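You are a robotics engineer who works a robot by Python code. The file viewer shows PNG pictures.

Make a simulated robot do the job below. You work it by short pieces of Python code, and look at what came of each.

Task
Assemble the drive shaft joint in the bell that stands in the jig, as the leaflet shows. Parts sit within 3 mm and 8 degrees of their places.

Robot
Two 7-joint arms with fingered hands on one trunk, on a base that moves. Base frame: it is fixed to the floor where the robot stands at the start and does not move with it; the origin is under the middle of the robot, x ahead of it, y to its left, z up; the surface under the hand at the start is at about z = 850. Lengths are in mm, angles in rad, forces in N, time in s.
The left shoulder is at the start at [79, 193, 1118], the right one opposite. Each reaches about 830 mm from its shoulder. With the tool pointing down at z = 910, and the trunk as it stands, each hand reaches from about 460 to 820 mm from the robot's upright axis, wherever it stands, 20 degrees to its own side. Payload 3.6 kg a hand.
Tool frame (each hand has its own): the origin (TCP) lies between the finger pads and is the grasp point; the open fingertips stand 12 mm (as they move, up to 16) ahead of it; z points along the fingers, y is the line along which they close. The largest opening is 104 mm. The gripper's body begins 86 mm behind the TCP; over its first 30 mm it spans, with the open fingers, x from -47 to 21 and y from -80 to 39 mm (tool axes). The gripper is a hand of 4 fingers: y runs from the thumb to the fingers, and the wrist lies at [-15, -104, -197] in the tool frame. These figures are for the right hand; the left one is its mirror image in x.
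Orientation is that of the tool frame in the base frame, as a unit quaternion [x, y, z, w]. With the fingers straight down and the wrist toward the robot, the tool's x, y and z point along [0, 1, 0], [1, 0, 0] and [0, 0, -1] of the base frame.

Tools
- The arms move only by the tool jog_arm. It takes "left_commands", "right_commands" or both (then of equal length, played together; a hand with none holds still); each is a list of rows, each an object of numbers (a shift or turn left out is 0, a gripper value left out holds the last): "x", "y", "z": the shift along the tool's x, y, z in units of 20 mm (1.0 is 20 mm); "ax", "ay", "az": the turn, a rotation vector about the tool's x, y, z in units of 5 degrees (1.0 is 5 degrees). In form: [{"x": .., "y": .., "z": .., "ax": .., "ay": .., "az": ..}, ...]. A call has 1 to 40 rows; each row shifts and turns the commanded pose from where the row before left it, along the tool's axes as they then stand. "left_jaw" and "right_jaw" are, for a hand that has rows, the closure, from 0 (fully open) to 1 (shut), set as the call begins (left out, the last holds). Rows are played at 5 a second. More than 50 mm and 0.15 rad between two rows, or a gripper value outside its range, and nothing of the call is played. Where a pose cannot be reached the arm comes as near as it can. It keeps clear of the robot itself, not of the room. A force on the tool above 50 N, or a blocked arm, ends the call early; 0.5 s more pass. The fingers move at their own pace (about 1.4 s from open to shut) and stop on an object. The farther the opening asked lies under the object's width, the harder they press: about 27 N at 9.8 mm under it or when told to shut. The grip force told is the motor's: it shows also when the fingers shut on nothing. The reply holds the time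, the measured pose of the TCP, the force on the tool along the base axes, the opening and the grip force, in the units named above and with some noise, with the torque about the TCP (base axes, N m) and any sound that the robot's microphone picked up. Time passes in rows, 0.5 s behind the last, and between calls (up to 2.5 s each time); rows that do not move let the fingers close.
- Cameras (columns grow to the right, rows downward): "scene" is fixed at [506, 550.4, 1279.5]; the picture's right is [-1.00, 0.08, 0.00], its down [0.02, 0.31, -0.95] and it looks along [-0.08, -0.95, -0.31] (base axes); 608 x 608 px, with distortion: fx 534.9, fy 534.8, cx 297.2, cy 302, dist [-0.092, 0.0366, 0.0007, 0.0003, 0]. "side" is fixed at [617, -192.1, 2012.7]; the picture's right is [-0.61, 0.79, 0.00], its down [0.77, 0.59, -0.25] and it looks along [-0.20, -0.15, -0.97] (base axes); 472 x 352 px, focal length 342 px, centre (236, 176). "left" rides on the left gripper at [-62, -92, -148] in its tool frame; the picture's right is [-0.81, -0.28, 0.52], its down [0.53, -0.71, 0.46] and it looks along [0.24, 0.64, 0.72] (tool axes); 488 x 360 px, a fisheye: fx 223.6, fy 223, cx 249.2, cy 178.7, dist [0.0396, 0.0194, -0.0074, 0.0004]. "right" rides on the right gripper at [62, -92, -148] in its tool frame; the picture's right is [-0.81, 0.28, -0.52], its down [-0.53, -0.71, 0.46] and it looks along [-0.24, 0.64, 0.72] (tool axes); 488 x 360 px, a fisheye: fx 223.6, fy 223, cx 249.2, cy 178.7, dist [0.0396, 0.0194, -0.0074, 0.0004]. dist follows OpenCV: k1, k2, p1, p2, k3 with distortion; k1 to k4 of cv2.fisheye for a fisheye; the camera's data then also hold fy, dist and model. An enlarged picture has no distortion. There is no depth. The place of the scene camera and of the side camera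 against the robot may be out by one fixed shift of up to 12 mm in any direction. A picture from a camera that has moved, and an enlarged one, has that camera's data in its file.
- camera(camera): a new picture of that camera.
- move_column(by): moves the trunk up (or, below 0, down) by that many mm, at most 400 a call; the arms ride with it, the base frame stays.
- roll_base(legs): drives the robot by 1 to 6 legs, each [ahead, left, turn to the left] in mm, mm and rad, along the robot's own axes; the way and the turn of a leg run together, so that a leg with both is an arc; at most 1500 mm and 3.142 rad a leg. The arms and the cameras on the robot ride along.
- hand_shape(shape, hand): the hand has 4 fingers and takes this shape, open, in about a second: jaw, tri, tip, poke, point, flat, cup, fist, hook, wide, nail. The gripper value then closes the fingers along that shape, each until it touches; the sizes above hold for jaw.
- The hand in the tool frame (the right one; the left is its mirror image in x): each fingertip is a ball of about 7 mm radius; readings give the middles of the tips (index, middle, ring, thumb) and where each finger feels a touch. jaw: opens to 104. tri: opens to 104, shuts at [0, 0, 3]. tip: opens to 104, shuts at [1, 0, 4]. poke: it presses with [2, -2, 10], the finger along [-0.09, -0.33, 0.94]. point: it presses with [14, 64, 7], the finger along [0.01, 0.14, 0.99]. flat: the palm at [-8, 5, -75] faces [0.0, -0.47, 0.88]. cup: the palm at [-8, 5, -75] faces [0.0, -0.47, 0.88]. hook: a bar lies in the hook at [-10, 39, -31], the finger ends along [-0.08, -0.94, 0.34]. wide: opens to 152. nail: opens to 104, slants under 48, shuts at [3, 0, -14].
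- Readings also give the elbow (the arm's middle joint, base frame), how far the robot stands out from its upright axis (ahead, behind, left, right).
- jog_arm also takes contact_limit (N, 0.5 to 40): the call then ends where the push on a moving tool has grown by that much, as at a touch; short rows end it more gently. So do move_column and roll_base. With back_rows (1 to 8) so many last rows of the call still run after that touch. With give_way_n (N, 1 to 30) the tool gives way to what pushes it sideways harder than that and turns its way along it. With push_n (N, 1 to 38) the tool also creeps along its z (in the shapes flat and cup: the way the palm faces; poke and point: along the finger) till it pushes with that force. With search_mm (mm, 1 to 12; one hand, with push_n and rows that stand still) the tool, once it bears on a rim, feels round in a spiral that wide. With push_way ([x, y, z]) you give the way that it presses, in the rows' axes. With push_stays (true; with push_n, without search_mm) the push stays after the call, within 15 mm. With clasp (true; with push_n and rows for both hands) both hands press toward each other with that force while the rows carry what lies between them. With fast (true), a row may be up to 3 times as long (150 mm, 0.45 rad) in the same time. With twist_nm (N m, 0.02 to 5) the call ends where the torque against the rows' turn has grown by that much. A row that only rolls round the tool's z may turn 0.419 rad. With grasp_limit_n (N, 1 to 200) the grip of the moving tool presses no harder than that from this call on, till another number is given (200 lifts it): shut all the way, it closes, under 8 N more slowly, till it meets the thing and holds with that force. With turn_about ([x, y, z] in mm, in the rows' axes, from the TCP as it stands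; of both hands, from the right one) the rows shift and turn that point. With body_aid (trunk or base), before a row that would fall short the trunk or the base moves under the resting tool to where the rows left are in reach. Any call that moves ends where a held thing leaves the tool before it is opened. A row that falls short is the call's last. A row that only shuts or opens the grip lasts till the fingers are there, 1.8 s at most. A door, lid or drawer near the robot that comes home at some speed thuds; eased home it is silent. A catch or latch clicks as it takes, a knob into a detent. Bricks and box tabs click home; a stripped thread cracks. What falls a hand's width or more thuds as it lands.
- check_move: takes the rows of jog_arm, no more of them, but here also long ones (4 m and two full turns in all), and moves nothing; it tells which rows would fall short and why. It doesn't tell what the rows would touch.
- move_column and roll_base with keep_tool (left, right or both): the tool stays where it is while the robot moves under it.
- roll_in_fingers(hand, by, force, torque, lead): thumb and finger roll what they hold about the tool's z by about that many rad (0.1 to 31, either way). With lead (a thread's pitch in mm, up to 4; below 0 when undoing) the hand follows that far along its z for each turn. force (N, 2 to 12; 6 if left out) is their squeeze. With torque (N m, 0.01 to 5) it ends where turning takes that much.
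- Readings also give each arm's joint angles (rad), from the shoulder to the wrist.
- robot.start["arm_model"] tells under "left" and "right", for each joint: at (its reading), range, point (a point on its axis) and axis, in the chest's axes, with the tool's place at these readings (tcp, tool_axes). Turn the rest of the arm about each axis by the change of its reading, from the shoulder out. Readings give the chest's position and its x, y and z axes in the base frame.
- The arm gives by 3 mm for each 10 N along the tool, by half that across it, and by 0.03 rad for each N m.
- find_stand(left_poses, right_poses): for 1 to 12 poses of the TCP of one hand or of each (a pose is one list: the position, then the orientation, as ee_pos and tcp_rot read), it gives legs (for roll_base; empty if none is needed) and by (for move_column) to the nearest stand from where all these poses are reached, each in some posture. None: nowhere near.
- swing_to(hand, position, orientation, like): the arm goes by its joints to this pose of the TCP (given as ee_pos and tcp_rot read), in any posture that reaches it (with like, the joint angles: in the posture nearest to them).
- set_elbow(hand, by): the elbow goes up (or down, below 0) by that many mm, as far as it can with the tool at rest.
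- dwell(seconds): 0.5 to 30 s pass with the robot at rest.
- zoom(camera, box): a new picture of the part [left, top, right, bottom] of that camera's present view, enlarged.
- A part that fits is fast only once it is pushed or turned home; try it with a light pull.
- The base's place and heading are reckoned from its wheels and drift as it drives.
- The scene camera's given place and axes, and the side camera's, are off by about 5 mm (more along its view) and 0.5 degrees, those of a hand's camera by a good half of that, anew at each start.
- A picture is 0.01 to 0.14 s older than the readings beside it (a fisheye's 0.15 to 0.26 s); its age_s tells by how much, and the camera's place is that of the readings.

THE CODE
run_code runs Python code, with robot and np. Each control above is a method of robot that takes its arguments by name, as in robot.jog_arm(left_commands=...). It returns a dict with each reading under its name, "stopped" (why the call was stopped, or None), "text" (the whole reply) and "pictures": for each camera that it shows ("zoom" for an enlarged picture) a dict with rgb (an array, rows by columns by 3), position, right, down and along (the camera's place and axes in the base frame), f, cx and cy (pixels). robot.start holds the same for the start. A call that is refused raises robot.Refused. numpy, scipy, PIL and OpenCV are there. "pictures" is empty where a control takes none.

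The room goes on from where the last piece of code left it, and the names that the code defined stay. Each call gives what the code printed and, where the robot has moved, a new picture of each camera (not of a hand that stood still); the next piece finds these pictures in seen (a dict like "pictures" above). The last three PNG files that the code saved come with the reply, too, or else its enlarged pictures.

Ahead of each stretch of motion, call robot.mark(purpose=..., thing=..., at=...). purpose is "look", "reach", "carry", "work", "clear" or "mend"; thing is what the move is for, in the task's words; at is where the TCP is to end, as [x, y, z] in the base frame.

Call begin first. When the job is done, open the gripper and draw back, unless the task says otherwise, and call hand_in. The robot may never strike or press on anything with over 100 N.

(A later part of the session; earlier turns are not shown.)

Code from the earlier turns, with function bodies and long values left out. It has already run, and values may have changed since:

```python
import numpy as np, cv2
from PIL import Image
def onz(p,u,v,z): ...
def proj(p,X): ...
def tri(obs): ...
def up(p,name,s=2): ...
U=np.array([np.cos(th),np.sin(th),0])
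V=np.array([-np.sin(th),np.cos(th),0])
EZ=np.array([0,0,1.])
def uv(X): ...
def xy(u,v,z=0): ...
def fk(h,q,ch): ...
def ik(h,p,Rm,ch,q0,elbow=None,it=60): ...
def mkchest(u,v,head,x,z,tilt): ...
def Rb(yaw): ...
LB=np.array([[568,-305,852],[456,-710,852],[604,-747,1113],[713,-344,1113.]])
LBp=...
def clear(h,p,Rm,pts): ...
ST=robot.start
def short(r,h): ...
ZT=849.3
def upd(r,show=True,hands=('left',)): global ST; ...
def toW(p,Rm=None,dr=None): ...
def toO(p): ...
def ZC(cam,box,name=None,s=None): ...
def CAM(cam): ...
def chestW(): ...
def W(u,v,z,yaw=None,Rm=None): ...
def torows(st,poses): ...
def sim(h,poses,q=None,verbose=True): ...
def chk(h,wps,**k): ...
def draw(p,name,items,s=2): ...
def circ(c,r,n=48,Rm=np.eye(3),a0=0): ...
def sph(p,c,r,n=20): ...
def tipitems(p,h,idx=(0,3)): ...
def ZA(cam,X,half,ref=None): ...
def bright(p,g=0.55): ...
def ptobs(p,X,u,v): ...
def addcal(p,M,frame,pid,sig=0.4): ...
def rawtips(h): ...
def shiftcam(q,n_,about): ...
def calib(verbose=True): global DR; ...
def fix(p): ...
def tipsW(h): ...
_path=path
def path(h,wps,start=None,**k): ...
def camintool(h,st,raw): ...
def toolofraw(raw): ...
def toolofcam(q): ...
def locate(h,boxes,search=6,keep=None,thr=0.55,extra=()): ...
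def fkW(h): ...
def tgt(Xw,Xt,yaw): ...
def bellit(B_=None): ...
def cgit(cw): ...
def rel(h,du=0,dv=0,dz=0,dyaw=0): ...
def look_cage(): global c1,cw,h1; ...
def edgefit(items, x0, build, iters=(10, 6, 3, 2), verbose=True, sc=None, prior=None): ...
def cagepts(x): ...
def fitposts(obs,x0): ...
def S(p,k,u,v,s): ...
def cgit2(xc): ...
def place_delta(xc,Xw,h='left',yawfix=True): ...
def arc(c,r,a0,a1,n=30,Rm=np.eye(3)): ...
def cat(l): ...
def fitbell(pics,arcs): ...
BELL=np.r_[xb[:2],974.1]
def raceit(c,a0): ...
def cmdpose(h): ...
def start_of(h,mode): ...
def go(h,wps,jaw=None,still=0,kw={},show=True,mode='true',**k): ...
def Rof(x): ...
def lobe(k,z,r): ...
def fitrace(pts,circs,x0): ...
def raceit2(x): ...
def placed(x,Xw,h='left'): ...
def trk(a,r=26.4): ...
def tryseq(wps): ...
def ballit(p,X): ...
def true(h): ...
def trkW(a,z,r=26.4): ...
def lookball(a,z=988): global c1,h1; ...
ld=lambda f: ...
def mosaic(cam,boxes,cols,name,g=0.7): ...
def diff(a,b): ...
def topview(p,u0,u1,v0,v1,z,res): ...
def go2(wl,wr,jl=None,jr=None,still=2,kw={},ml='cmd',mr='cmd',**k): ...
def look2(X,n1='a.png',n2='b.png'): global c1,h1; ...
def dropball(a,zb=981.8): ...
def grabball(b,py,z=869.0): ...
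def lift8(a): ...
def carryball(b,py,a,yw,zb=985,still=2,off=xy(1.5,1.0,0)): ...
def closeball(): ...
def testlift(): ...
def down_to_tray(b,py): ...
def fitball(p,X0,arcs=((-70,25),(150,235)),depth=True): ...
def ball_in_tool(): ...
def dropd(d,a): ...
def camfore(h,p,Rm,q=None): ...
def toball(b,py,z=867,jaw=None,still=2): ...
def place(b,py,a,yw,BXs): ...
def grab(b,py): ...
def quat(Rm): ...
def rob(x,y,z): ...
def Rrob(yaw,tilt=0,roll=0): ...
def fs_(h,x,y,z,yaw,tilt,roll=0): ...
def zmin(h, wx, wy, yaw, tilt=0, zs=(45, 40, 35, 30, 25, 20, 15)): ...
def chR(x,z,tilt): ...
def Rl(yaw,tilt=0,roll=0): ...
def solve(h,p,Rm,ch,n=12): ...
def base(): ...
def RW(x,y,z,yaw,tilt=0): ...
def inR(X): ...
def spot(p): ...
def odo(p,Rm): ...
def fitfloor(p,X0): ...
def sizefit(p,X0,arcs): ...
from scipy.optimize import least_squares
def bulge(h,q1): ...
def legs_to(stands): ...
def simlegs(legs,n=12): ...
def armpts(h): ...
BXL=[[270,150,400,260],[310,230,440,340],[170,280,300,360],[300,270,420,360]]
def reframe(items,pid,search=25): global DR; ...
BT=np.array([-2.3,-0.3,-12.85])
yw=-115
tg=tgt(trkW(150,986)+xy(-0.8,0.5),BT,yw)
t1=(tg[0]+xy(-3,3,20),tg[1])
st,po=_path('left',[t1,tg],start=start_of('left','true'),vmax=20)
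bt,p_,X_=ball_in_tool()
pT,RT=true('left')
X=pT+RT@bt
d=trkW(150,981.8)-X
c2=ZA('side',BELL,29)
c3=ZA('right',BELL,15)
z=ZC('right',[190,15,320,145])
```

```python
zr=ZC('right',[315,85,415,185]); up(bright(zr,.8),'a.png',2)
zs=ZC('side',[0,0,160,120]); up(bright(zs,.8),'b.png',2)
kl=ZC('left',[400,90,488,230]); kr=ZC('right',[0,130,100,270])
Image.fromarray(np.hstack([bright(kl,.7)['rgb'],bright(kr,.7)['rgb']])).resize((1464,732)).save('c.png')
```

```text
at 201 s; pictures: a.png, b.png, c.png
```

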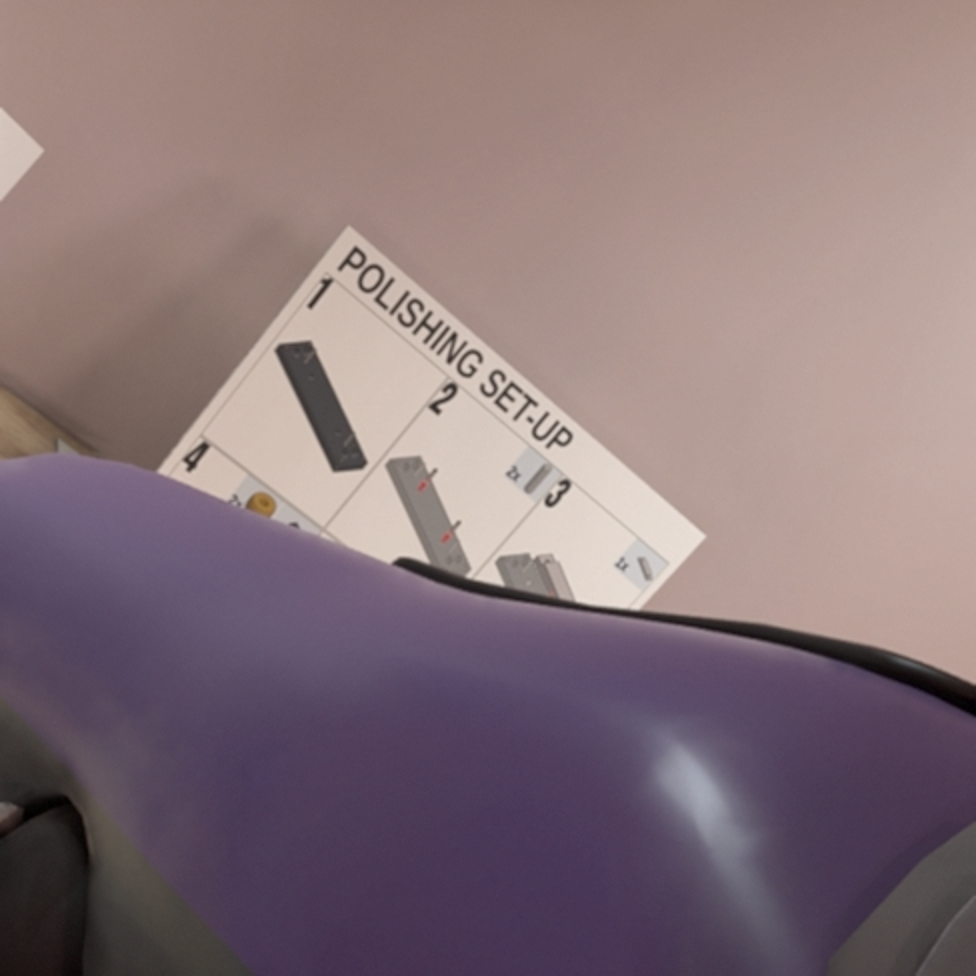

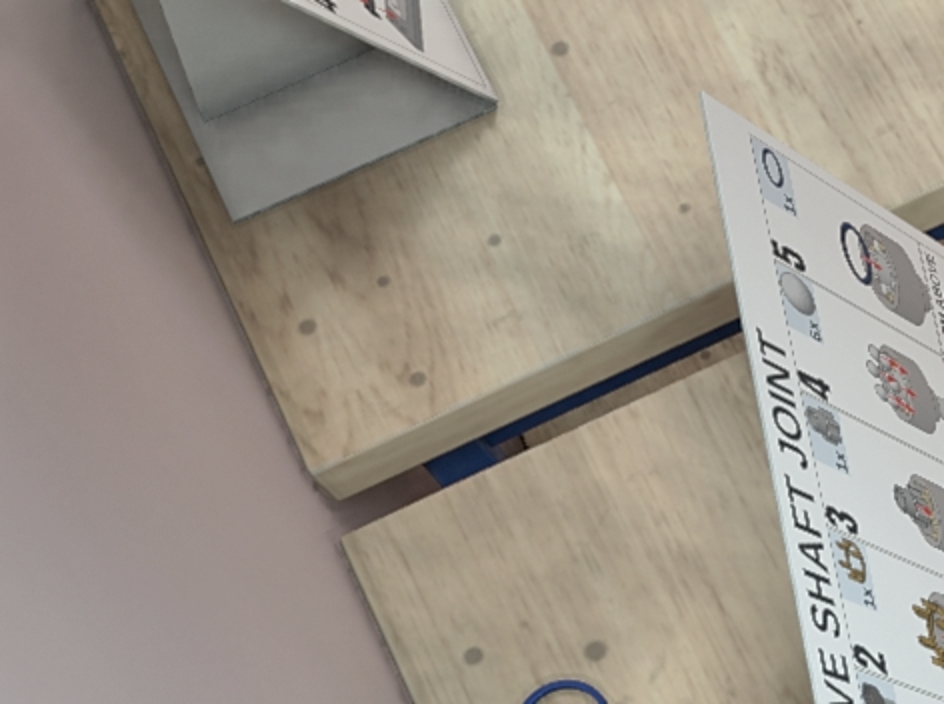

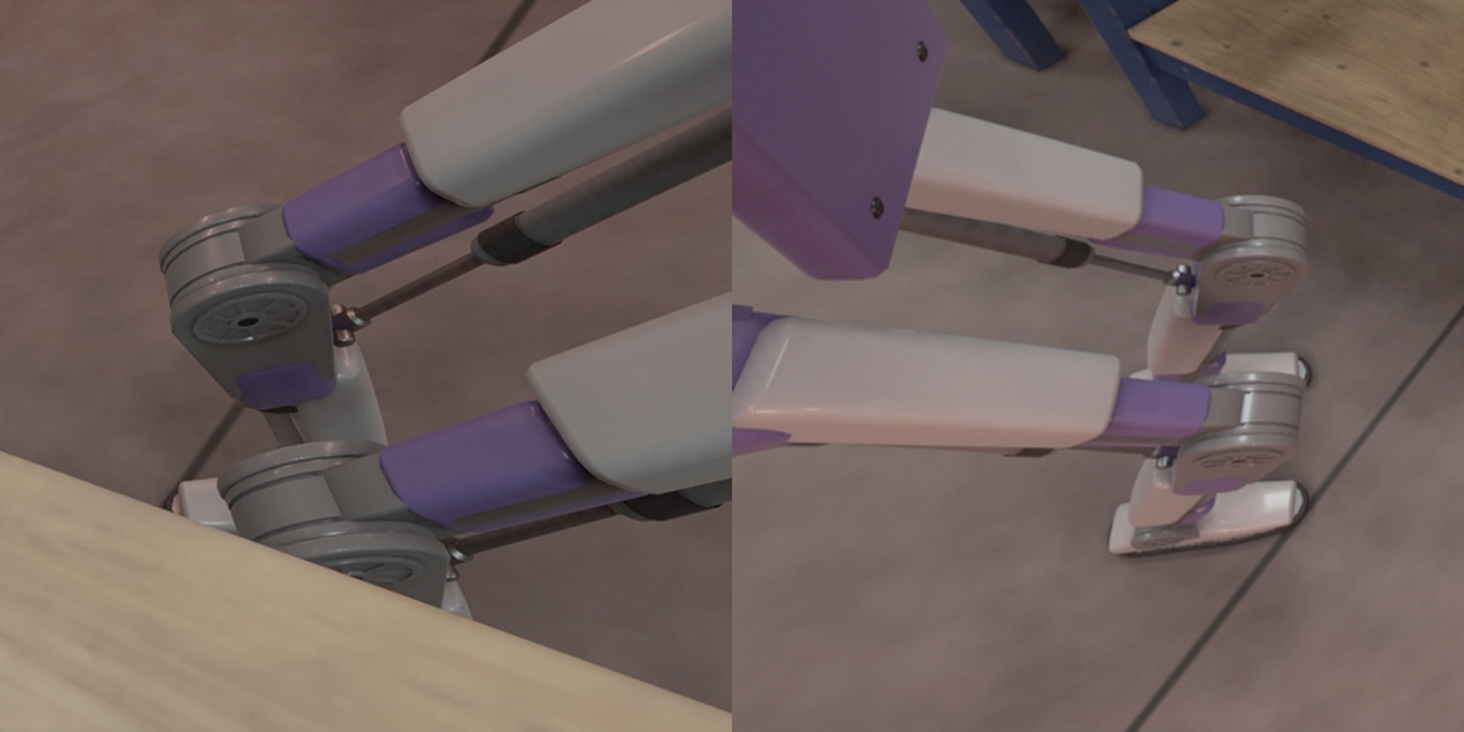

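```python
b,Rb_=base()
def res(x):
    A=b+Rb_@np.array([x[0],-x[1],x[2]]); B_=b+Rb_@np.array([x[0],x[1],x[2]]); C_=b+Rb_@np.array([x[0],x[3],x[2]]); D_=b+Rb_@np.array([x[0],-x[3],x[2]])
    return np.r_[proj(kl,A)[0]-np.array([247,321])/1.5,proj(kr,B_)[0]-np.array([525,275])/1.5,proj(kl,C_)[0]-np.array([358,578])/1.5,proj(kr,D_)[0]-np.array([510,460])/1.5]
s=least_squares(res,[130,50,480,130]); print(s.x,s.fun.round(1))
for zz in (480,):
    print('knee front',inR(onz(kr,(1303-732)/1.5,410/1.5,s.x[2]+10)),inR(onz(kl,160/1.5,275/1.5,s.x[2]+10)),'toe',inR(onz(kr,(1308-732)/1.5,503/1.5,10)))
# neighbour bench
e1=onz(zs,343/2,540/2,ZT); print('own corner',uv(e1))
for zz in (870,885,900): print(zz,uv(onz(zs,315/2,473/2,zz)),uv(onz(zs,233/2,220/2,zz)),uv(onz(zs,497/2,103/2,zz)))
sc_=CAM('scene'); zc=ZC('scene',[285,160,345,220]); up(zc,'a.png',1)
print(uv(tri([(zr,349/2,227/2),(sc_,298.5,180)])[0]),uv(tri([(zr,705/2,537/2),(sc_,332.5,173)])[0]),uv(tri([(zr,43/2,151/2),(zs,702/2,92/2)])[0]))
```

```text
[119.79  47.3  479.56 154.3 ] [ 6.7 -2.8 -1.7  0.6 -6.4  1.4  0.6  1.3]
knee front [ 162.23 -114.16  491.11] [166.09 -90.36 491.11] toe [  93.27 -105.85   11.54]
own corner [ 931.1  -791.17  849.3 ]
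870 [ 924.33 -828.19  870.  ] [  904.23 -1027.79   870.  ] [  717.57 -1027.54   870.  ]
885 [ 920.63 -816.32  885.  ] [  900.79 -1013.29   885.  ] [  716.59 -1013.05   885.  ]
900 [ 916.93 -804.44  900.  ] [ 897.35 -998.79  900.  ] [ 715.6  -998.55  900.  ]
[  860.6  -1046.56  1116.24] [  858.11 -1462.18  1113.91] [ 604.37 -747.39 1113.51]
at 201 s; pictures: a.png
```

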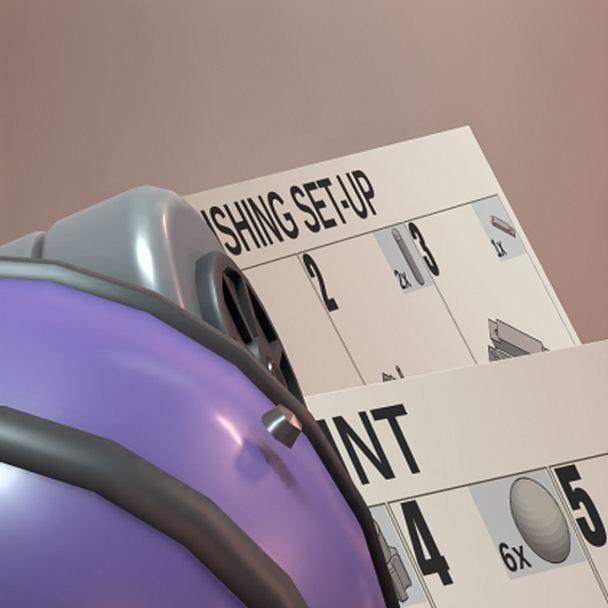

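```python
RING=xy(856,-603,ZT+2.5)
def swivel_family(h,p,Rm,ch,q0):
    q,e,pts=ik(h,p,Rm,ch,q0); out=[]
    if e>1: return out
    for sg in (1,-1):
        qq=q.copy()
        for k in range(14):
            P_,R_,pts,axs=fk(h,qq,ch); out.append((qq.copy(),pts))
            J=np.vstack([np.cross(axs,P_-pts).T/300,axs.T]); n=np.linalg.svd(J)[2][-1]
            ev=np.cross(axs[:3],pts[3]-pts[:3]).T@n[:3]; ax=pts[5]-pts[1]
            n=n*np.sign(np.cross(ax,pts[3]-pts[1])@ev)*sg
            qq,e,pts=ik(h,p,Rm,ch,qq+n*0.2)
            if e>1: break
    return out
def swang(pts):
    ax=pts[5]-pts[1]; ax/=np.linalg.norm(ax); e=pts[3]-pts[1]; e-=ax*(e@ax); up_=EZ-ax*ax[2]; up_/=np.linalg.norm(up_); return np.degrees(np.arcsin(e@up_/np.linalg.norm(e)))
qR=np.array(ST['right_joint angles'])
for stand in [(185,-640,0),(185,-700,0),(185,-760,0),(172,-720,10),(215,-710,0),(175,-770,20)]:
  ch=mkchest(*stand,61,1124,31.6)
  for yw in (40,55,70):
    fam=swivel_family('right',RING+[0,0,-5],Rb(yw),ch,[1.4,1.3,0.7,1.0,2.2,-1.3,0.5])
    if not fam: print(stand,yw,'none'); continue
    L=sorted([(round(swang(pts)),round(clear('right',RING,Rb(yw),pts))) for q,pts in fam]); bq=max(fam,key=lambda f:clear('right',RING,Rb(yw),f[1]))
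    print(stand,yw,'q4 %.2f'%bq[0][3],'best',max(l[1] for l in L),'at',round(swang(bq[1])),[min(L,key=lambda l:abs(l[0]-a)) for a in (-30,0,30,60)])
```

```text
(185, -640, 0) 40 q4 1.05 best 31 at -8 [(-33, 9), (-1, 28), (30, 7), (43, -2)]
(185, -640, 0) 55 q4 0.90 best 32 at -5 [(-28, 19), (3, 29), (31, 11), (37, 6)]
(185, -640, 0) 70 q4 0.62 best 16 at -9 [(-32, 6), (-1, 15), (29, 0), (36, -4)]
(185, -700, 0) 40 q4 0.88 best 32 at -6 [(-31, 19), (3, 29), (26, 14), (47, -1)]
(185, -700, 0) 55 q4 0.70 best 33 at -10 [(-27, 25), (-2, 31), (28, 16), (42, 7)]
(185, -700, 0) 70 none
(185, -760, 0) 40 q4 0.56 best 20 at -12 [(-29, 15), (-3, 19), (29, 7), (51, -6)]
(185, -760, 0) 55 none
(185, -760, 0) 70 none
(172, -720, 10) 40 q4 1.03 best 49 at -6 [(-31, 33), (2, 45), (32, 25), (46, 15)]
(172, -720, 10) 55 q4 0.89 best 55 at -10 [(-34, 37), (-3, 52), (33, 32), (39, 28)]
(172, -720, 10) 70 q4 0.64 best 44 at -14 [(-30, 35), (1, 41), (30, 27), (37, 22)]
(215, -710, 0) 40 q4 1.08 best 57 at -6 [(-32, 39), (2, 52), (26, 37), (48, 22)]
(215, -710, 0) 55 q4 0.96 best 65 at -11 [(-28, 52), (-3, 62), (27, 46), (40, 37)]
(215, -710, 0) 70 q4 0.75 best 59 at -15 [(-31, 48), (1, 55), (30, 40), (37, 36)]
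(175, -770, 20) 40 q4 1.15 best 70 at -7 [(-30, 55), (1, 67), (31, 49), (45, 39)]
(175, -770, 20) 55 q4 1.05 best 81 at -11 [(-34, 62), (-3, 79), (32, 60), (38, 55)]
(175, -770, 20) 70 q4 0.88 best 82 at -14 [(-31, -53), (1, 78), (28, 64), (34, 60)]
at 201 s; pictures: none, as the robot has not moved
```

```python
for stand in [(172,-745,15),(165,-745,17)]:
  ch=mkchest(*stand,61,1124,31.6)
  for yw in (50,60,70):
    fam=swivel_family('right',RING+[0,0,-5],Rb(yw),ch,[1.4,1.3,0.7,1.0,2.2,-1.3,0.5])
    L=sorted([(round(swang(pts)),round(clear('right',RING,Rb(yw),pts))) for q,pts in fam]); bq=max(fam,key=lambda f:clear('right',RING,Rb(yw),f[1]))
    print(stand,yw,bq[0].round(2),[min(L,key=lambda l:abs(l[0]-a)) for a in (-30,0,30,60)])
p_,R_=start_of('left','cmd')
wp=[(p_+[0,0,30],R_),RW(395,450,1035,-40)]
st,po=_path('left',wp,start=(p_,R_)); sim('left',po); print(len(po),uv(po[-1][0]),short(robot.check_move(left_commands=torows(st,po)),'left'))
lg=legs_to([(100,-740,15)]); tr=simlegs(lg); print(lg)
for b,Rb_ in tr: print(uv(b)[:2].round(),uv(b+Rb_@np.array([395,450,1035]))[:2].round(),uv(b+Rb_@np.array([406,-377,1237]))[:2].round())
```

```text
(172, -745, 15) 50 [ 1.93  0.34 -1.43  1.02  1.33 -0.9   0.08] [(-33, 49), (-1, 63), (28, 46), (41, 37)]
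(172, -745, 15) 60 [ 1.91  0.31 -1.37  0.91  1.48 -0.92 -0.25] [(-28, 57), (3, 63), (31, 48), (37, 44)]
(172, -745, 15) 70 [ 1.92  0.25 -1.33  0.76  1.64 -0.99 -0.58] [(-30, 54), (1, 60), (29, 45), (36, 41)]
(165, -745, 17) 50 [ 1.92  0.38 -1.41  1.02  1.33 -0.9   0.07] [(-33, 47), (-2, 62), (27, 46), (40, 37)]
(165, -745, 17) 60 [ 1.91  0.35 -1.35  0.91  1.48 -0.93 -0.26] [(-28, 56), (2, 62), (30, 47), (36, 43)]
(165, -745, 17) 70 [ 1.91  0.3  -1.32  0.76  1.64 -0.99 -0.59] [(-30, 53), (1, 58), (29, 44), (35, 40)]
sim err 0.0 min leaflet clearance 187 lowest elbow 1109.0 end elbow [ 385.  278. 1164.] [ 1.49  1.82 -0.71  1.73  2.17 -1.29 -0.72]
6 [ 535.86  -42.21 1033.46] ok
[[455.2840294531588, -721.1594144560537, 1.2541018516204139]]
[-83. -24.] [515. -46.] [-119. -576.]
[-102.  -92.] [495. -52.] [ -80. -646.]
[-114. -162.] [476. -60.] [ -35. -710.]
[-119. -233.] [458. -70.] [  18. -770.]
[-116. -304.] [440. -81.] [  76. -824.]
[-105. -374.] [424. -95.] [ 139. -871.]
[ -88. -443.] [ 410. -110.] [ 207. -912.]
[ -63. -510.] [ 397. -127.] [ 279. -945.]
[ -32. -573.] [ 386. -144.] [ 354. -971.]
[   6. -633.] [ 377. -163.] [ 432. -988.]
[  50. -689.] [ 370. -183.] [ 510. -998.]
[ 100. -740.] [ 365. -203.] [ 590. -999.]
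at 201 s; pictures: scene, side
```

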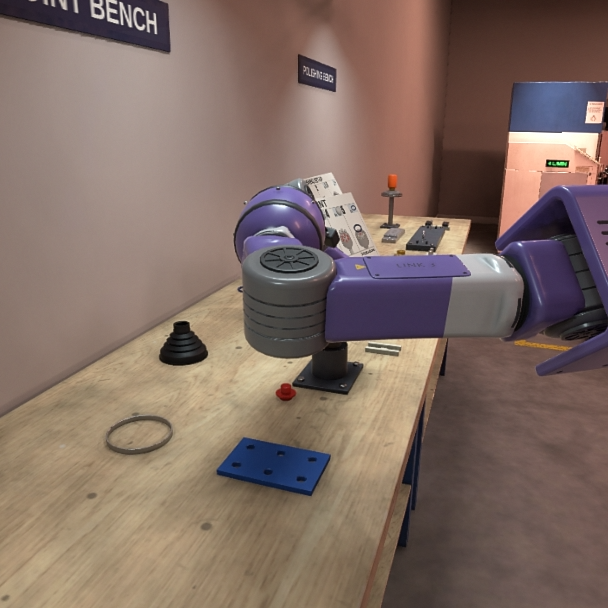

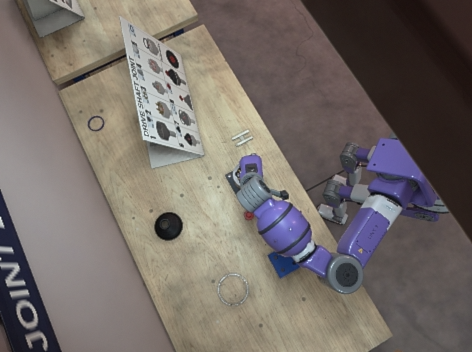

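```python
robot.mark(purpose='clear',thing='ball',at=[float(c) for c in toO(wp[-1][0])])
go('left',wp,mode='cmd',still=0,vmax=40,wmax=7,show=False)
lg=legs_to([(112,-742,15)])
robot.mark(purpose='reach',thing='blue ring',at=[float(c) for c in toO(RING)])
r=upd(robot.roll_base(legs=lg),hands=('left','right')); b,Rb_=base(); print(uv(b),np.degrees(np.arctan2(Rb_[:,0]@V,Rb_[:,0]@U)))
c2=ZA('side',BELL,29); up(bright(c2,.8),'b.png',2)
```

```text
stopped: None t 209.6
left uv [ 400.08 -226.99 1034.16] yaw -28.9 tilt [ 0.1  -0.33] F [0.3, 0.1, -0.2] T [0.02, -0.04, 0.0] gap 26.7 grip 0.1 elbow [  63. -245. 1160.] q [ 1.52  1.81 -0.72  1.73  2.17 -1.3  -0.71]
  tips [[-1.5, 21.6, -14.1], [9.5, -4.7, -46.2], [25.5, -6.5, -55.1], [-2.0, -21.4, -14.9]]
right uv [  576.13 -1031.04  1237.26] yaw 61.1 tilt [ 0.1  -0.05] F [-0.1, -0.3, 0.2] T [0.02, 0.0, -0.01] gap 103.4 grip 0.0 elbow [  378. -1161.  1262.] q [ 0.44  2.03  0.7   1.37  2.41 -1.65 -0.6 ]
  tips [[6.4, 57.6, 2.8], [-11.4, 59.2, 3.8], [-28.4, 58.8, -0.4], [0.0, -58.9, 2.3]]
  extra {'cut short': 'leg 1'}
[  99.21 -747.04   -1.54] 11.38453022268954
at 210 s; pictures: scene, right, left, side, b.png
```

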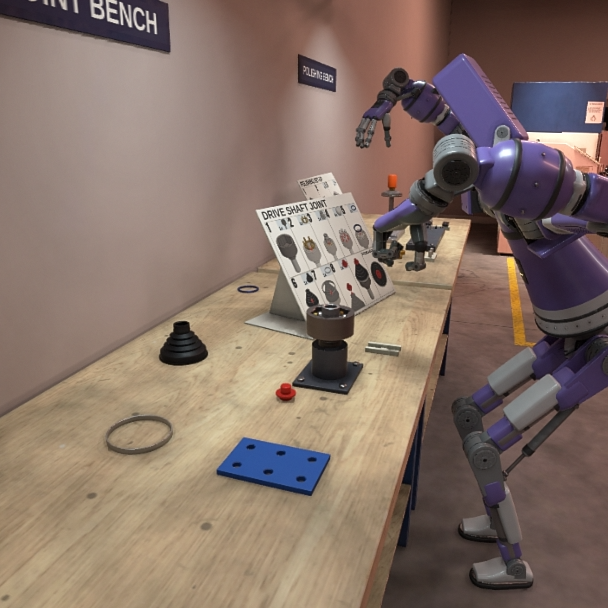

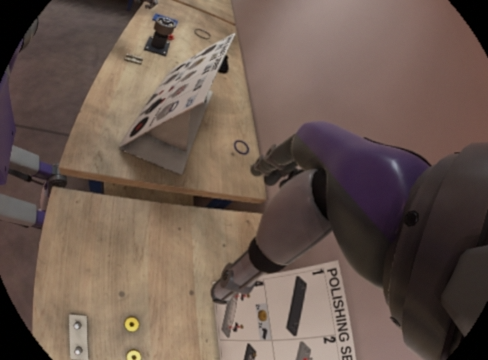

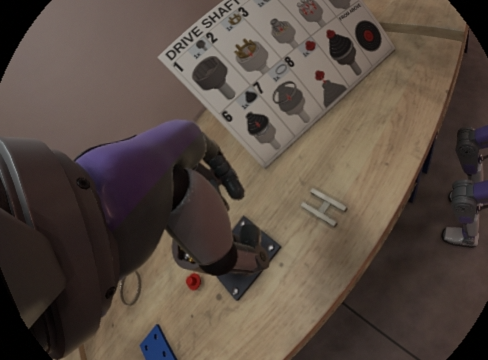

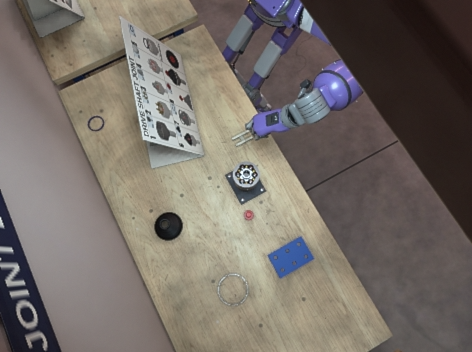

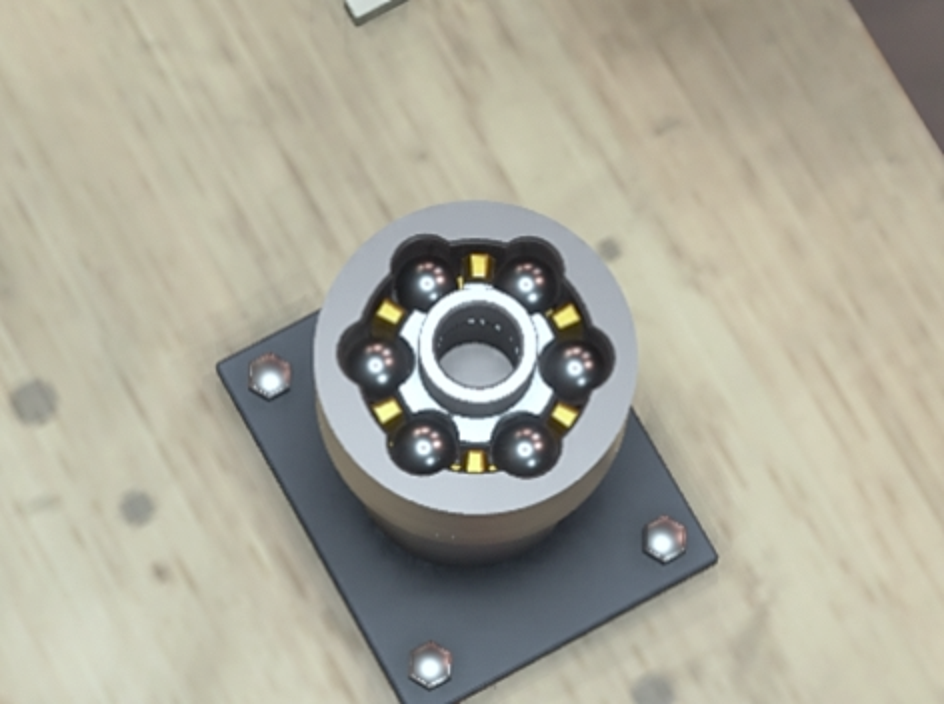

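```python
data=reframe([('left',b) for b in [[290,90,430,200],[300,200,400,300],[220,260,340,360]]]+[('right',[80,60,200,180])],'p10',search=40)
b,Rb_=base(); print(uv(b),np.degrees(np.arctan2(Rb_[:,0]@V,Rb_[:,0]@U)))
zc=ZC('scene',[385,370,565,608]); up(bright(zc,.7),'a.png',1)
zr=ZC('right',[0,120,130,250]); up(bright(zr,.7),'b.png',2)
zq=ZC('right',[226,132,256,162]); draw(bright(zq,.8),'c.png',[(circ(xy(856,-603,ZT+2.5),30,48),(0,255,0))],2)
```

```text
[42, 3, 20, 170]
[-34.31   0.54] -1.200323257579624 med 0.4297570561025168
[49, 3, 30, 173]
[-34.25   0.61] -1.1804705602128582 med 0.5758021977920578
[ 105.39 -754.85   -1.54] 13.459500497207054
at 210 s; pictures: a.png, b.png, c.png
```

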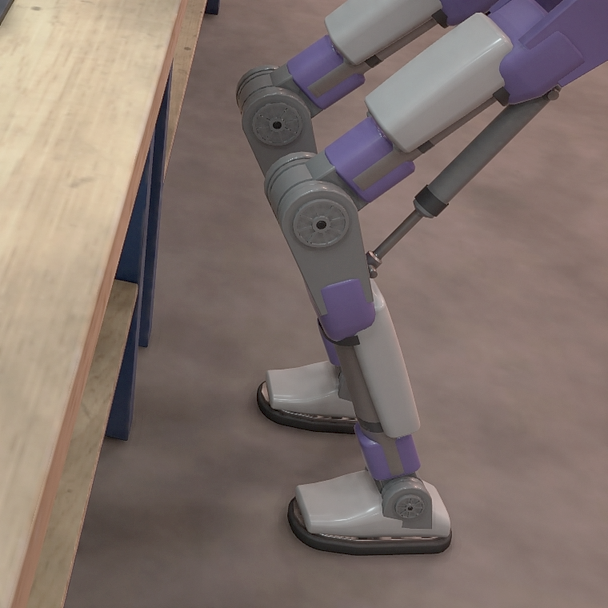

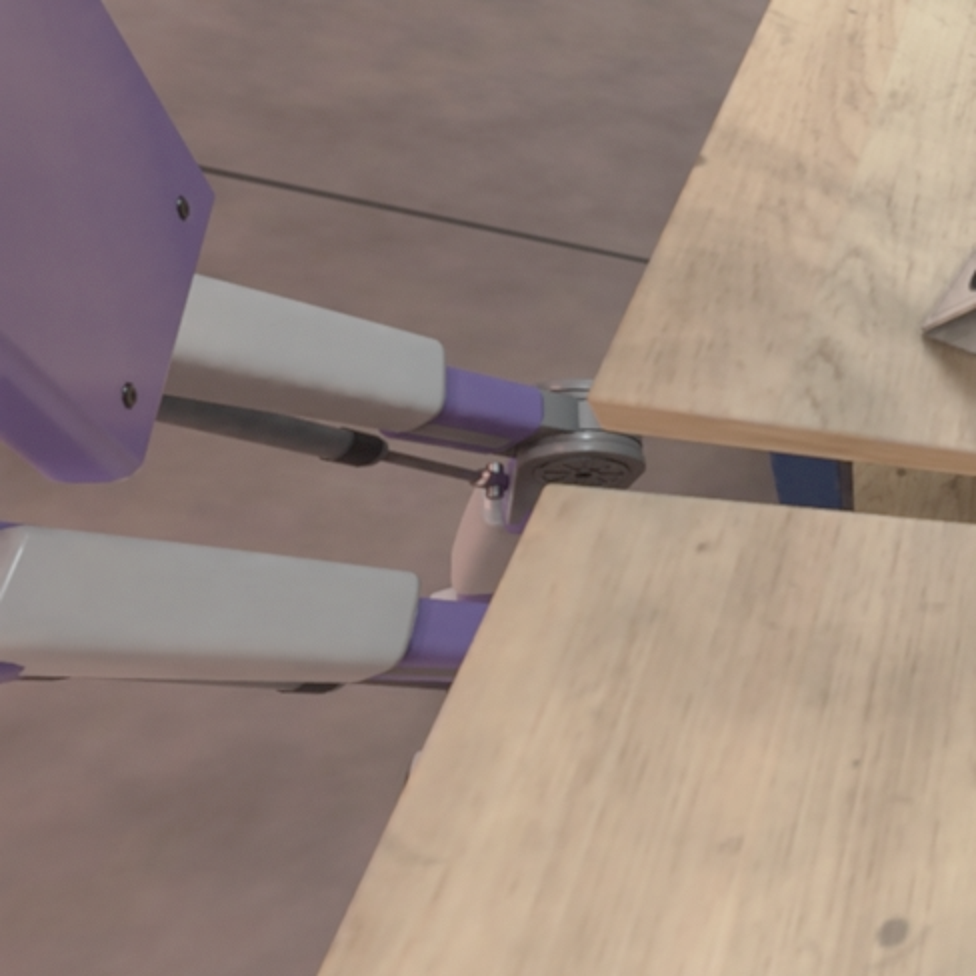

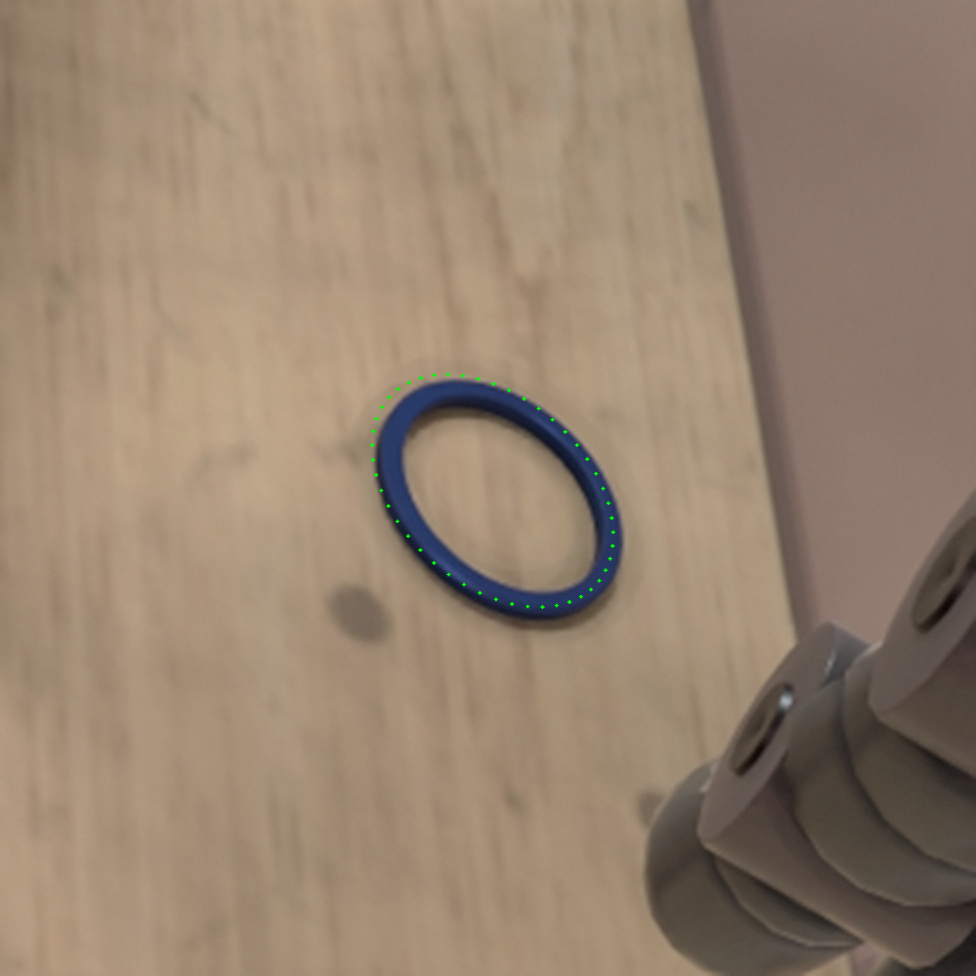

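```python
print('leg1',uv(onz(zc,127,439,0)),uv(onz(zc,107,438,0)),'leg2',uv(onz(zc,148,346,0)))
print('knees',uv(onz(zc,237,95,480)),uv(onz(zc,265,190,480)))
ch=mkchest(170,-745,15,0,0,0)
for y in (-154,-47,47,154): print(uv(ch[0]+ch[1]@np.array([166,y,480])).round())
print(legs_to([(170,-745,15)]))
```

```text
leg1 [ 374.39 -709.7     0.  ] [ 399.43 -702.77    0.  ] leg2 [ 371.96 -900.54    0.  ]
knees [ 281.35 -793.15  480.  ] [ 238.3  -588.72  480.  ]
[ 370. -851.  480.]
[ 343. -747.  480.]
[ 318. -657.  480.]
[ 290. -553.  480.]
[[65.04663879373307, -6.331888269180862, 0.02688678844907247]]
at 210 s; pictures: none, as the robot has not moved
```

```python
r=upd(robot.roll_base(legs=legs_to([(168,-745,15)])),hands=('right',))
r=upd(robot.hand_shape(shape='nail',hand='right'),hands=('right',))
data=reframe([('left',b) for b in [[290,90,430,200],[300,200,420,300],[220,260,360,360]]]+[('right',[80,60,200,180])],'p11',search=12)
b,Rb_=base(); print(uv(b),np.degrees(np.arctan2(Rb_[:,0]@V,Rb_[:,0]@U)))
```

```text
stopped: stopped in leg 1: the robot was blocked (the scanner: something stands in the base's way); the commanded pose is now the measured one t 212.0
right uv [  595.41 -1022.15  1237.56] yaw 63.1 tilt [ 0.1  -0.05] F [-0.1, -0.6, 0.1] T [-0.02, -0.02, -0.02] gap 103.4 grip 0.0 elbow [  380. -1159.  1264.] q [ 0.44  2.03  0.7   1.37  2.41 -1.65 -0.6 ]
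  tips [[6.4, 57.6, 2.8], [-11.4, 59.2, 3.8], [-28.4, 58.8, -0.4], [0.0, -58.9, 2.3]]
  extra {'stops so far': 1, 'stopped in leg 1': "the robot was blocked (the scanner: something stands in the base's way); the commanded pose is now the measured one"}
stopped: None t 212.9
right uv [  595.45 -1022.24  1237.56] yaw 63.1 tilt [ 0.1  -0.05] F [0.4, 0.6, 0.0] T [-0.01, 0.0, 0.02] gap 98.9 grip 0.1 elbow [  380. -1159.  1264.] q [ 0.44  2.03  0.7   1.37  2.41 -1.65 -0.6 ]
  tips [[-0.3, 57.5, 2.7], [-9.0, -3.0, -41.7], [-25.3, -6.7, -52.0], [0.0, -58.9, 2.3]]
  extra {'stops so far': 1}
[48, 3, 31, 172]
[-34.18   1.03] -1.1127952515159945 med 0.48809458548772966
[48, 3, 37, 177]
[-34.19   0.92] -1.1063855313488433 med 0.4935116310887224
[ 108.61 -752.04   -1.54] 13.705472864610316
at 213 s; pictures: scene, right, side, 1094_zoom.png, 1095_zoom.png, 1096_zoom.png
```

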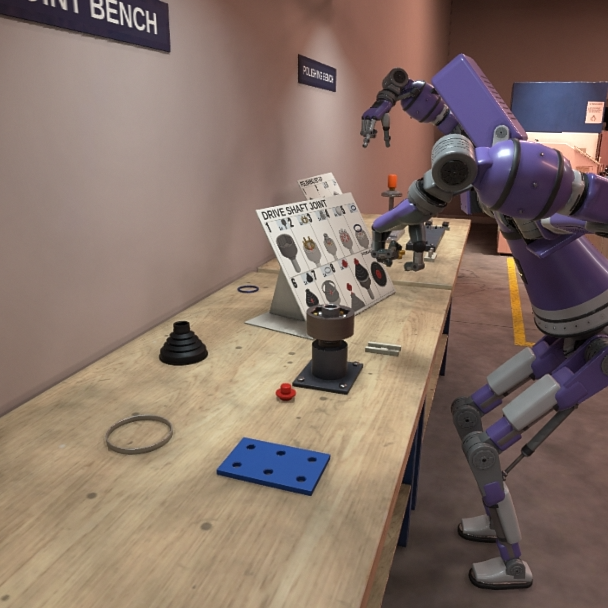

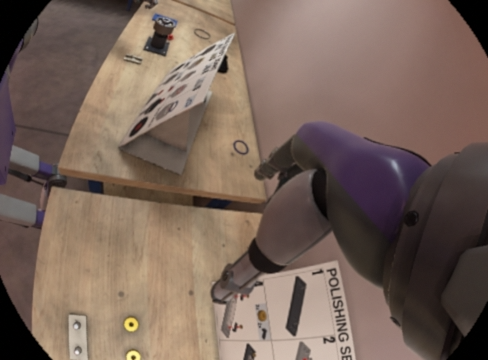

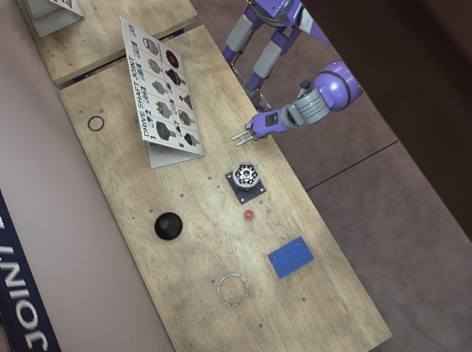

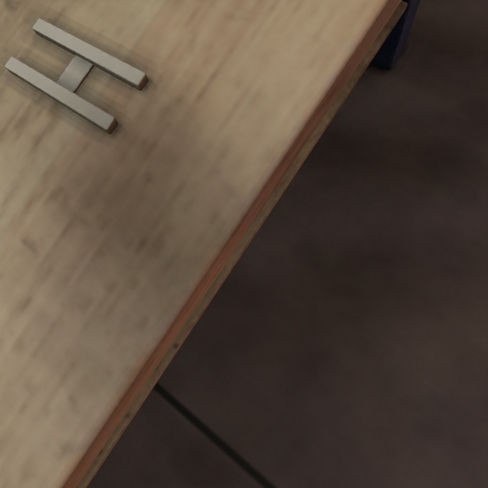

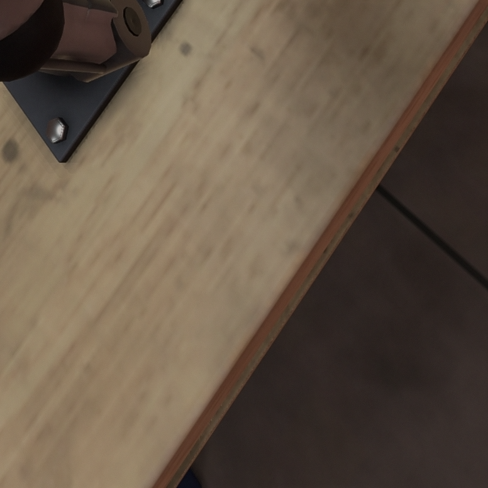

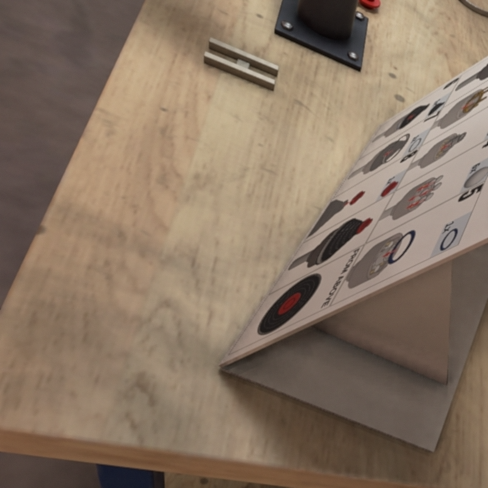

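```python
def chq(stand,by):
    f=-by/335; return mkchest(*stand,61+87*f,1124+by,31.6+16*f)
print(inR(toW(ST['chest position'])),ST['trunk travel left (down, up)'])
for stand,by in [((108.6,-752,13.7),0),((108.6,-752,13.7),-70),((108.6,-752,13.7),-140),((108,-752,25),0),((108,-752,35),0),((108,-752,45),0),((108,-770,35),0),((108,-790,45),0),((108,-752,25),-70),((108,-790,55),0)]:
  ch=chq(stand,by); line=[]
  for yw in (35,45,55,65):
    fam=swivel_family('right',RING+[0,0,-5],Rb(yw),ch,[1.4,1.3,0.7,1.0,2.2,-1.3,0.5])
    if not fam: line.append((yw,None)); continue
    L=sorted([(round(swang(pts)),round(clear('right',RING,Rb(yw),pts))) for q,pts in fam])
    line.append((yw,round(float(fam[0][0][3]),2),[min(L,key=lambda l:abs(l[0]-a))[1] for a in (-30,0,30)]))
  print(stand,by,line)
```

```text
[  62.23   -1.75 1124.3 ] [-346.0, 190.0]
(108.6, -752, 13.7) 0 [(35, None), (45, None), (55, None), (65, None)]
(108.6, -752, 13.7) -70 [(35, 0.69, [-3, 12, 5]), (45, 0.58, [4, 11, 11]), (55, 0.25, [-26, -13, -14]), (65, None)]
(108.6, -752, 13.7) -140 [(35, 0.84, [5, 22, 22]), (45, 0.76, [15, 25, 26]), (55, 0.61, [12, 23, 21]), (65, 0.19, [-16, -16, -16])]
(108, -752, 25) 0 [(35, 0.88, [14, 24, 5]), (45, 0.8, [-53, 30, 13]), (55, 0.66, [-54, 25, 11]), (65, 0.38, [4, 4, -3])]
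(108, -752, 35) 0 [(35, 1.14, [-55, 43, 21]), (45, 1.08, [32, 46, 30]), (55, 0.98, [37, 49, 34]), (65, 0.85, [37, 50, 32])]
(108, -752, 45) 0 [(35, 1.32, [-55, 48, 32]), (45, 1.26, [-54, 55, 40]), (55, 1.18, [-50, 60, 45]), (65, 1.07, [-53, 60, 46])]
(108, -770, 35) 0 [(35, 1.09, [29, 43, 21]), (45, 1.03, [34, 47, 30]), (55, 0.93, [39, 53, 35]), (65, 0.79, [39, 50, 32])]
(108, -790, 45) 0 [(35, 1.24, [-52, 54, 32]), (45, 1.18, [-52, 59, 41]), (55, 1.1, [-56, 63, 47]), (65, 0.99, [-54, 64, 48])]
(108, -752, 25) -70 [(35, 1.07, [-56, 43, 23]), (45, 1.01, [-55, 49, 34]), (55, 0.91, [32, 51, 34]), (65, 0.76, [30, 46, 34])]
(108, -790, 55) 0 [(35, 1.38, [37, 56, 45]), (45, 1.32, [46, 63, 53]), (55, 1.25, [52, 68, 58]), (65, 1.14, [56, 70, 60])]
at 213 s; pictures: none, as the robot has not moved
```

```python
lg=legs_to([(103,-765,43)]); print(lg)
r=upd(robot.roll_base(legs=lg),hands=('right',))
b,Rb_=base(); print(uv(b),np.degrees(np.arctan2(Rb_[:,0]@V,Rb_[:,0]@U)))
```

```text
[[-11.208410367627618, -8.837205859120402, 0.5112859513273728]]
stopped: None t 214.9
right uv [ 658.48 -762.66 1236.46] yaw 92.5 tilt [0.02 0.11] F [-0.4, -0.7, 0.2] T [0.0, -0.01, -0.03] gap 98.8 grip 0.1 elbow [  547. -1005.  1264.] q [ 0.44  2.03  0.7   1.37  2.41 -1.65 -0.6 ]
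  tips [[-0.1, 57.7, 1.5], [-9.6, -3.6, -47.1], [-24.4, -6.7, -55.5], [-0.9, -59.9, 1.6]]
  extra {'stops so far': 1}
[ 106.54 -765.8    -1.54] 42.98361619579538
at 215 s; pictures: scene, right, left, side
```

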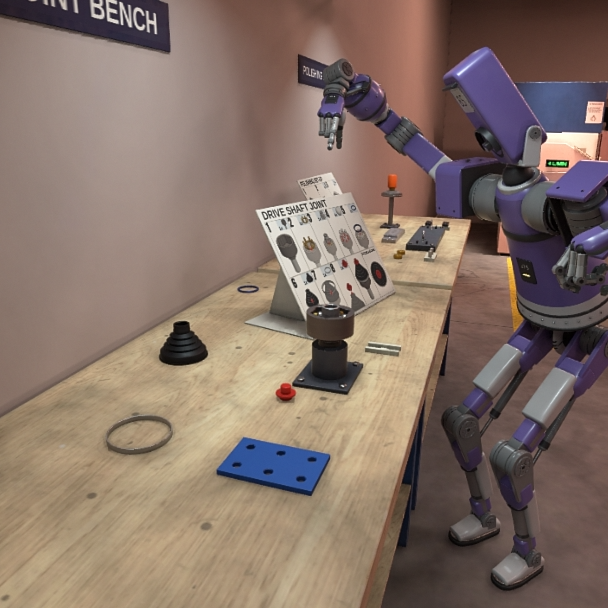

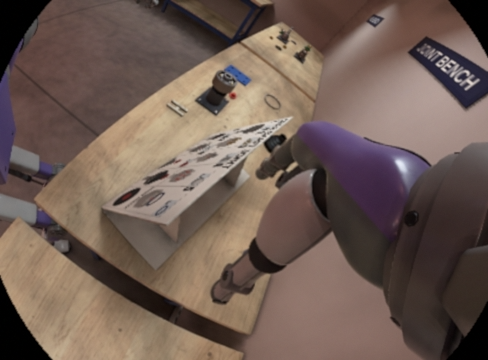

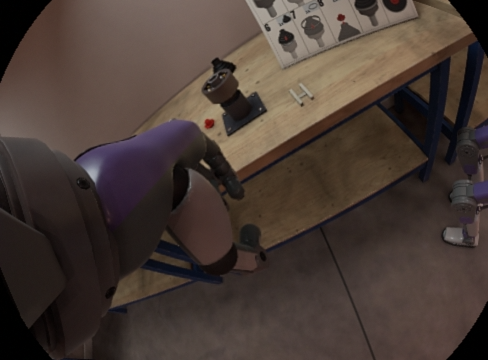

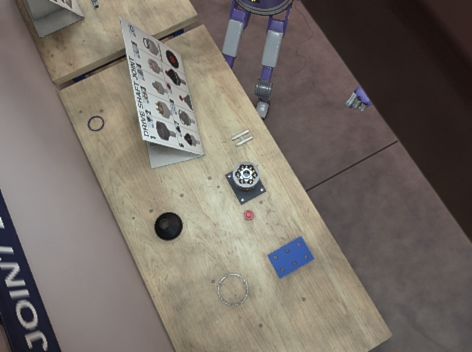

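```python
data=reframe([('right',[130,80,250,160]),('right',[50,130,150,240]),('right',[150,230,270,340]),('left',[240,60,400,170])],'p12',search=15)
b,Rb_=base(); print(uv(b),np.degrees(np.arctan2(Rb_[:,0]@V,Rb_[:,0]@U)))
zz=ZC('right',[215,250,305,350]); 
print('wall/bench edge',uv(onz(CAM('right'),250,333,ZT)))
p_,R_=start_of('right','cmd')
wp=[W(770,-700,1190,78),W(840,-625,1030,64),W(856,-603,890,60)]
st,po=_path('right',wp,start=(p_,R_),vmax=40,wmax=6); out=sim('right',po); print([(o[1],o[2].tolist()) for o in out])
print(len(po),short(robot.check_move(right_commands=torows(st,po+[W(856,-603,843,60)])),'right'))
q=np.array(ST['right_joint angles'])
for p,Rm in po: q,e,pts=ik('right',p,Rm,chestW(),q)
print(swang(pts),camfore('right',*po[-1],q))
```

```text
[175, 10, 44, 171]
[-39.62   2.4 ] -0.23252371651001114 med 0.37168067884624634
[184, 15, 44, 189]
[-39.63   2.33] -0.22822001099134498 med 0.38262253468428753
[ 105.01 -766.95   -1.54] 43.86178171615288
wall/bench edge [ 930.34 -794.53  849.3 ]
sim err 0.0 min leaflet clearance 42 lowest elbow 1177.0 end elbow [ 599. -869. 1177.] [-0.61  2.29  0.65  1.07  2.45 -0.6  -0.51]
[(112, [514.0, -1010.0, 1269.0]), (123, [522.0, -989.0, 1276.0]), (136, [531.0, -969.0, 1279.0]), (148, [539.0, -954.0, 1278.0]), (156, [547.0, -941.0, 1273.0]), (163, [555.0, -929.0, 1266.0]), (144, [563.0, -919.0, 1257.0]), (124, [570.0, -909.0, 1247.0]), (105, [576.0, -902.0, 1237.0]), (88, [582.0, -894.0, 1225.0]), (71, [588.0, -885.0, 1211.0]), (55, [594.0, -877.0, 1195.0]), (46, [597.0, -872.0, 1183.0]), (42, [599.0, -869.0, 1177.0])]
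14 ok
37.502831335015394 (92, np.float64(0.0))
at 215 s; pictures: scene, side, 1102_zoom.png, 1103_zoom.png, 1104_zoom.png
```

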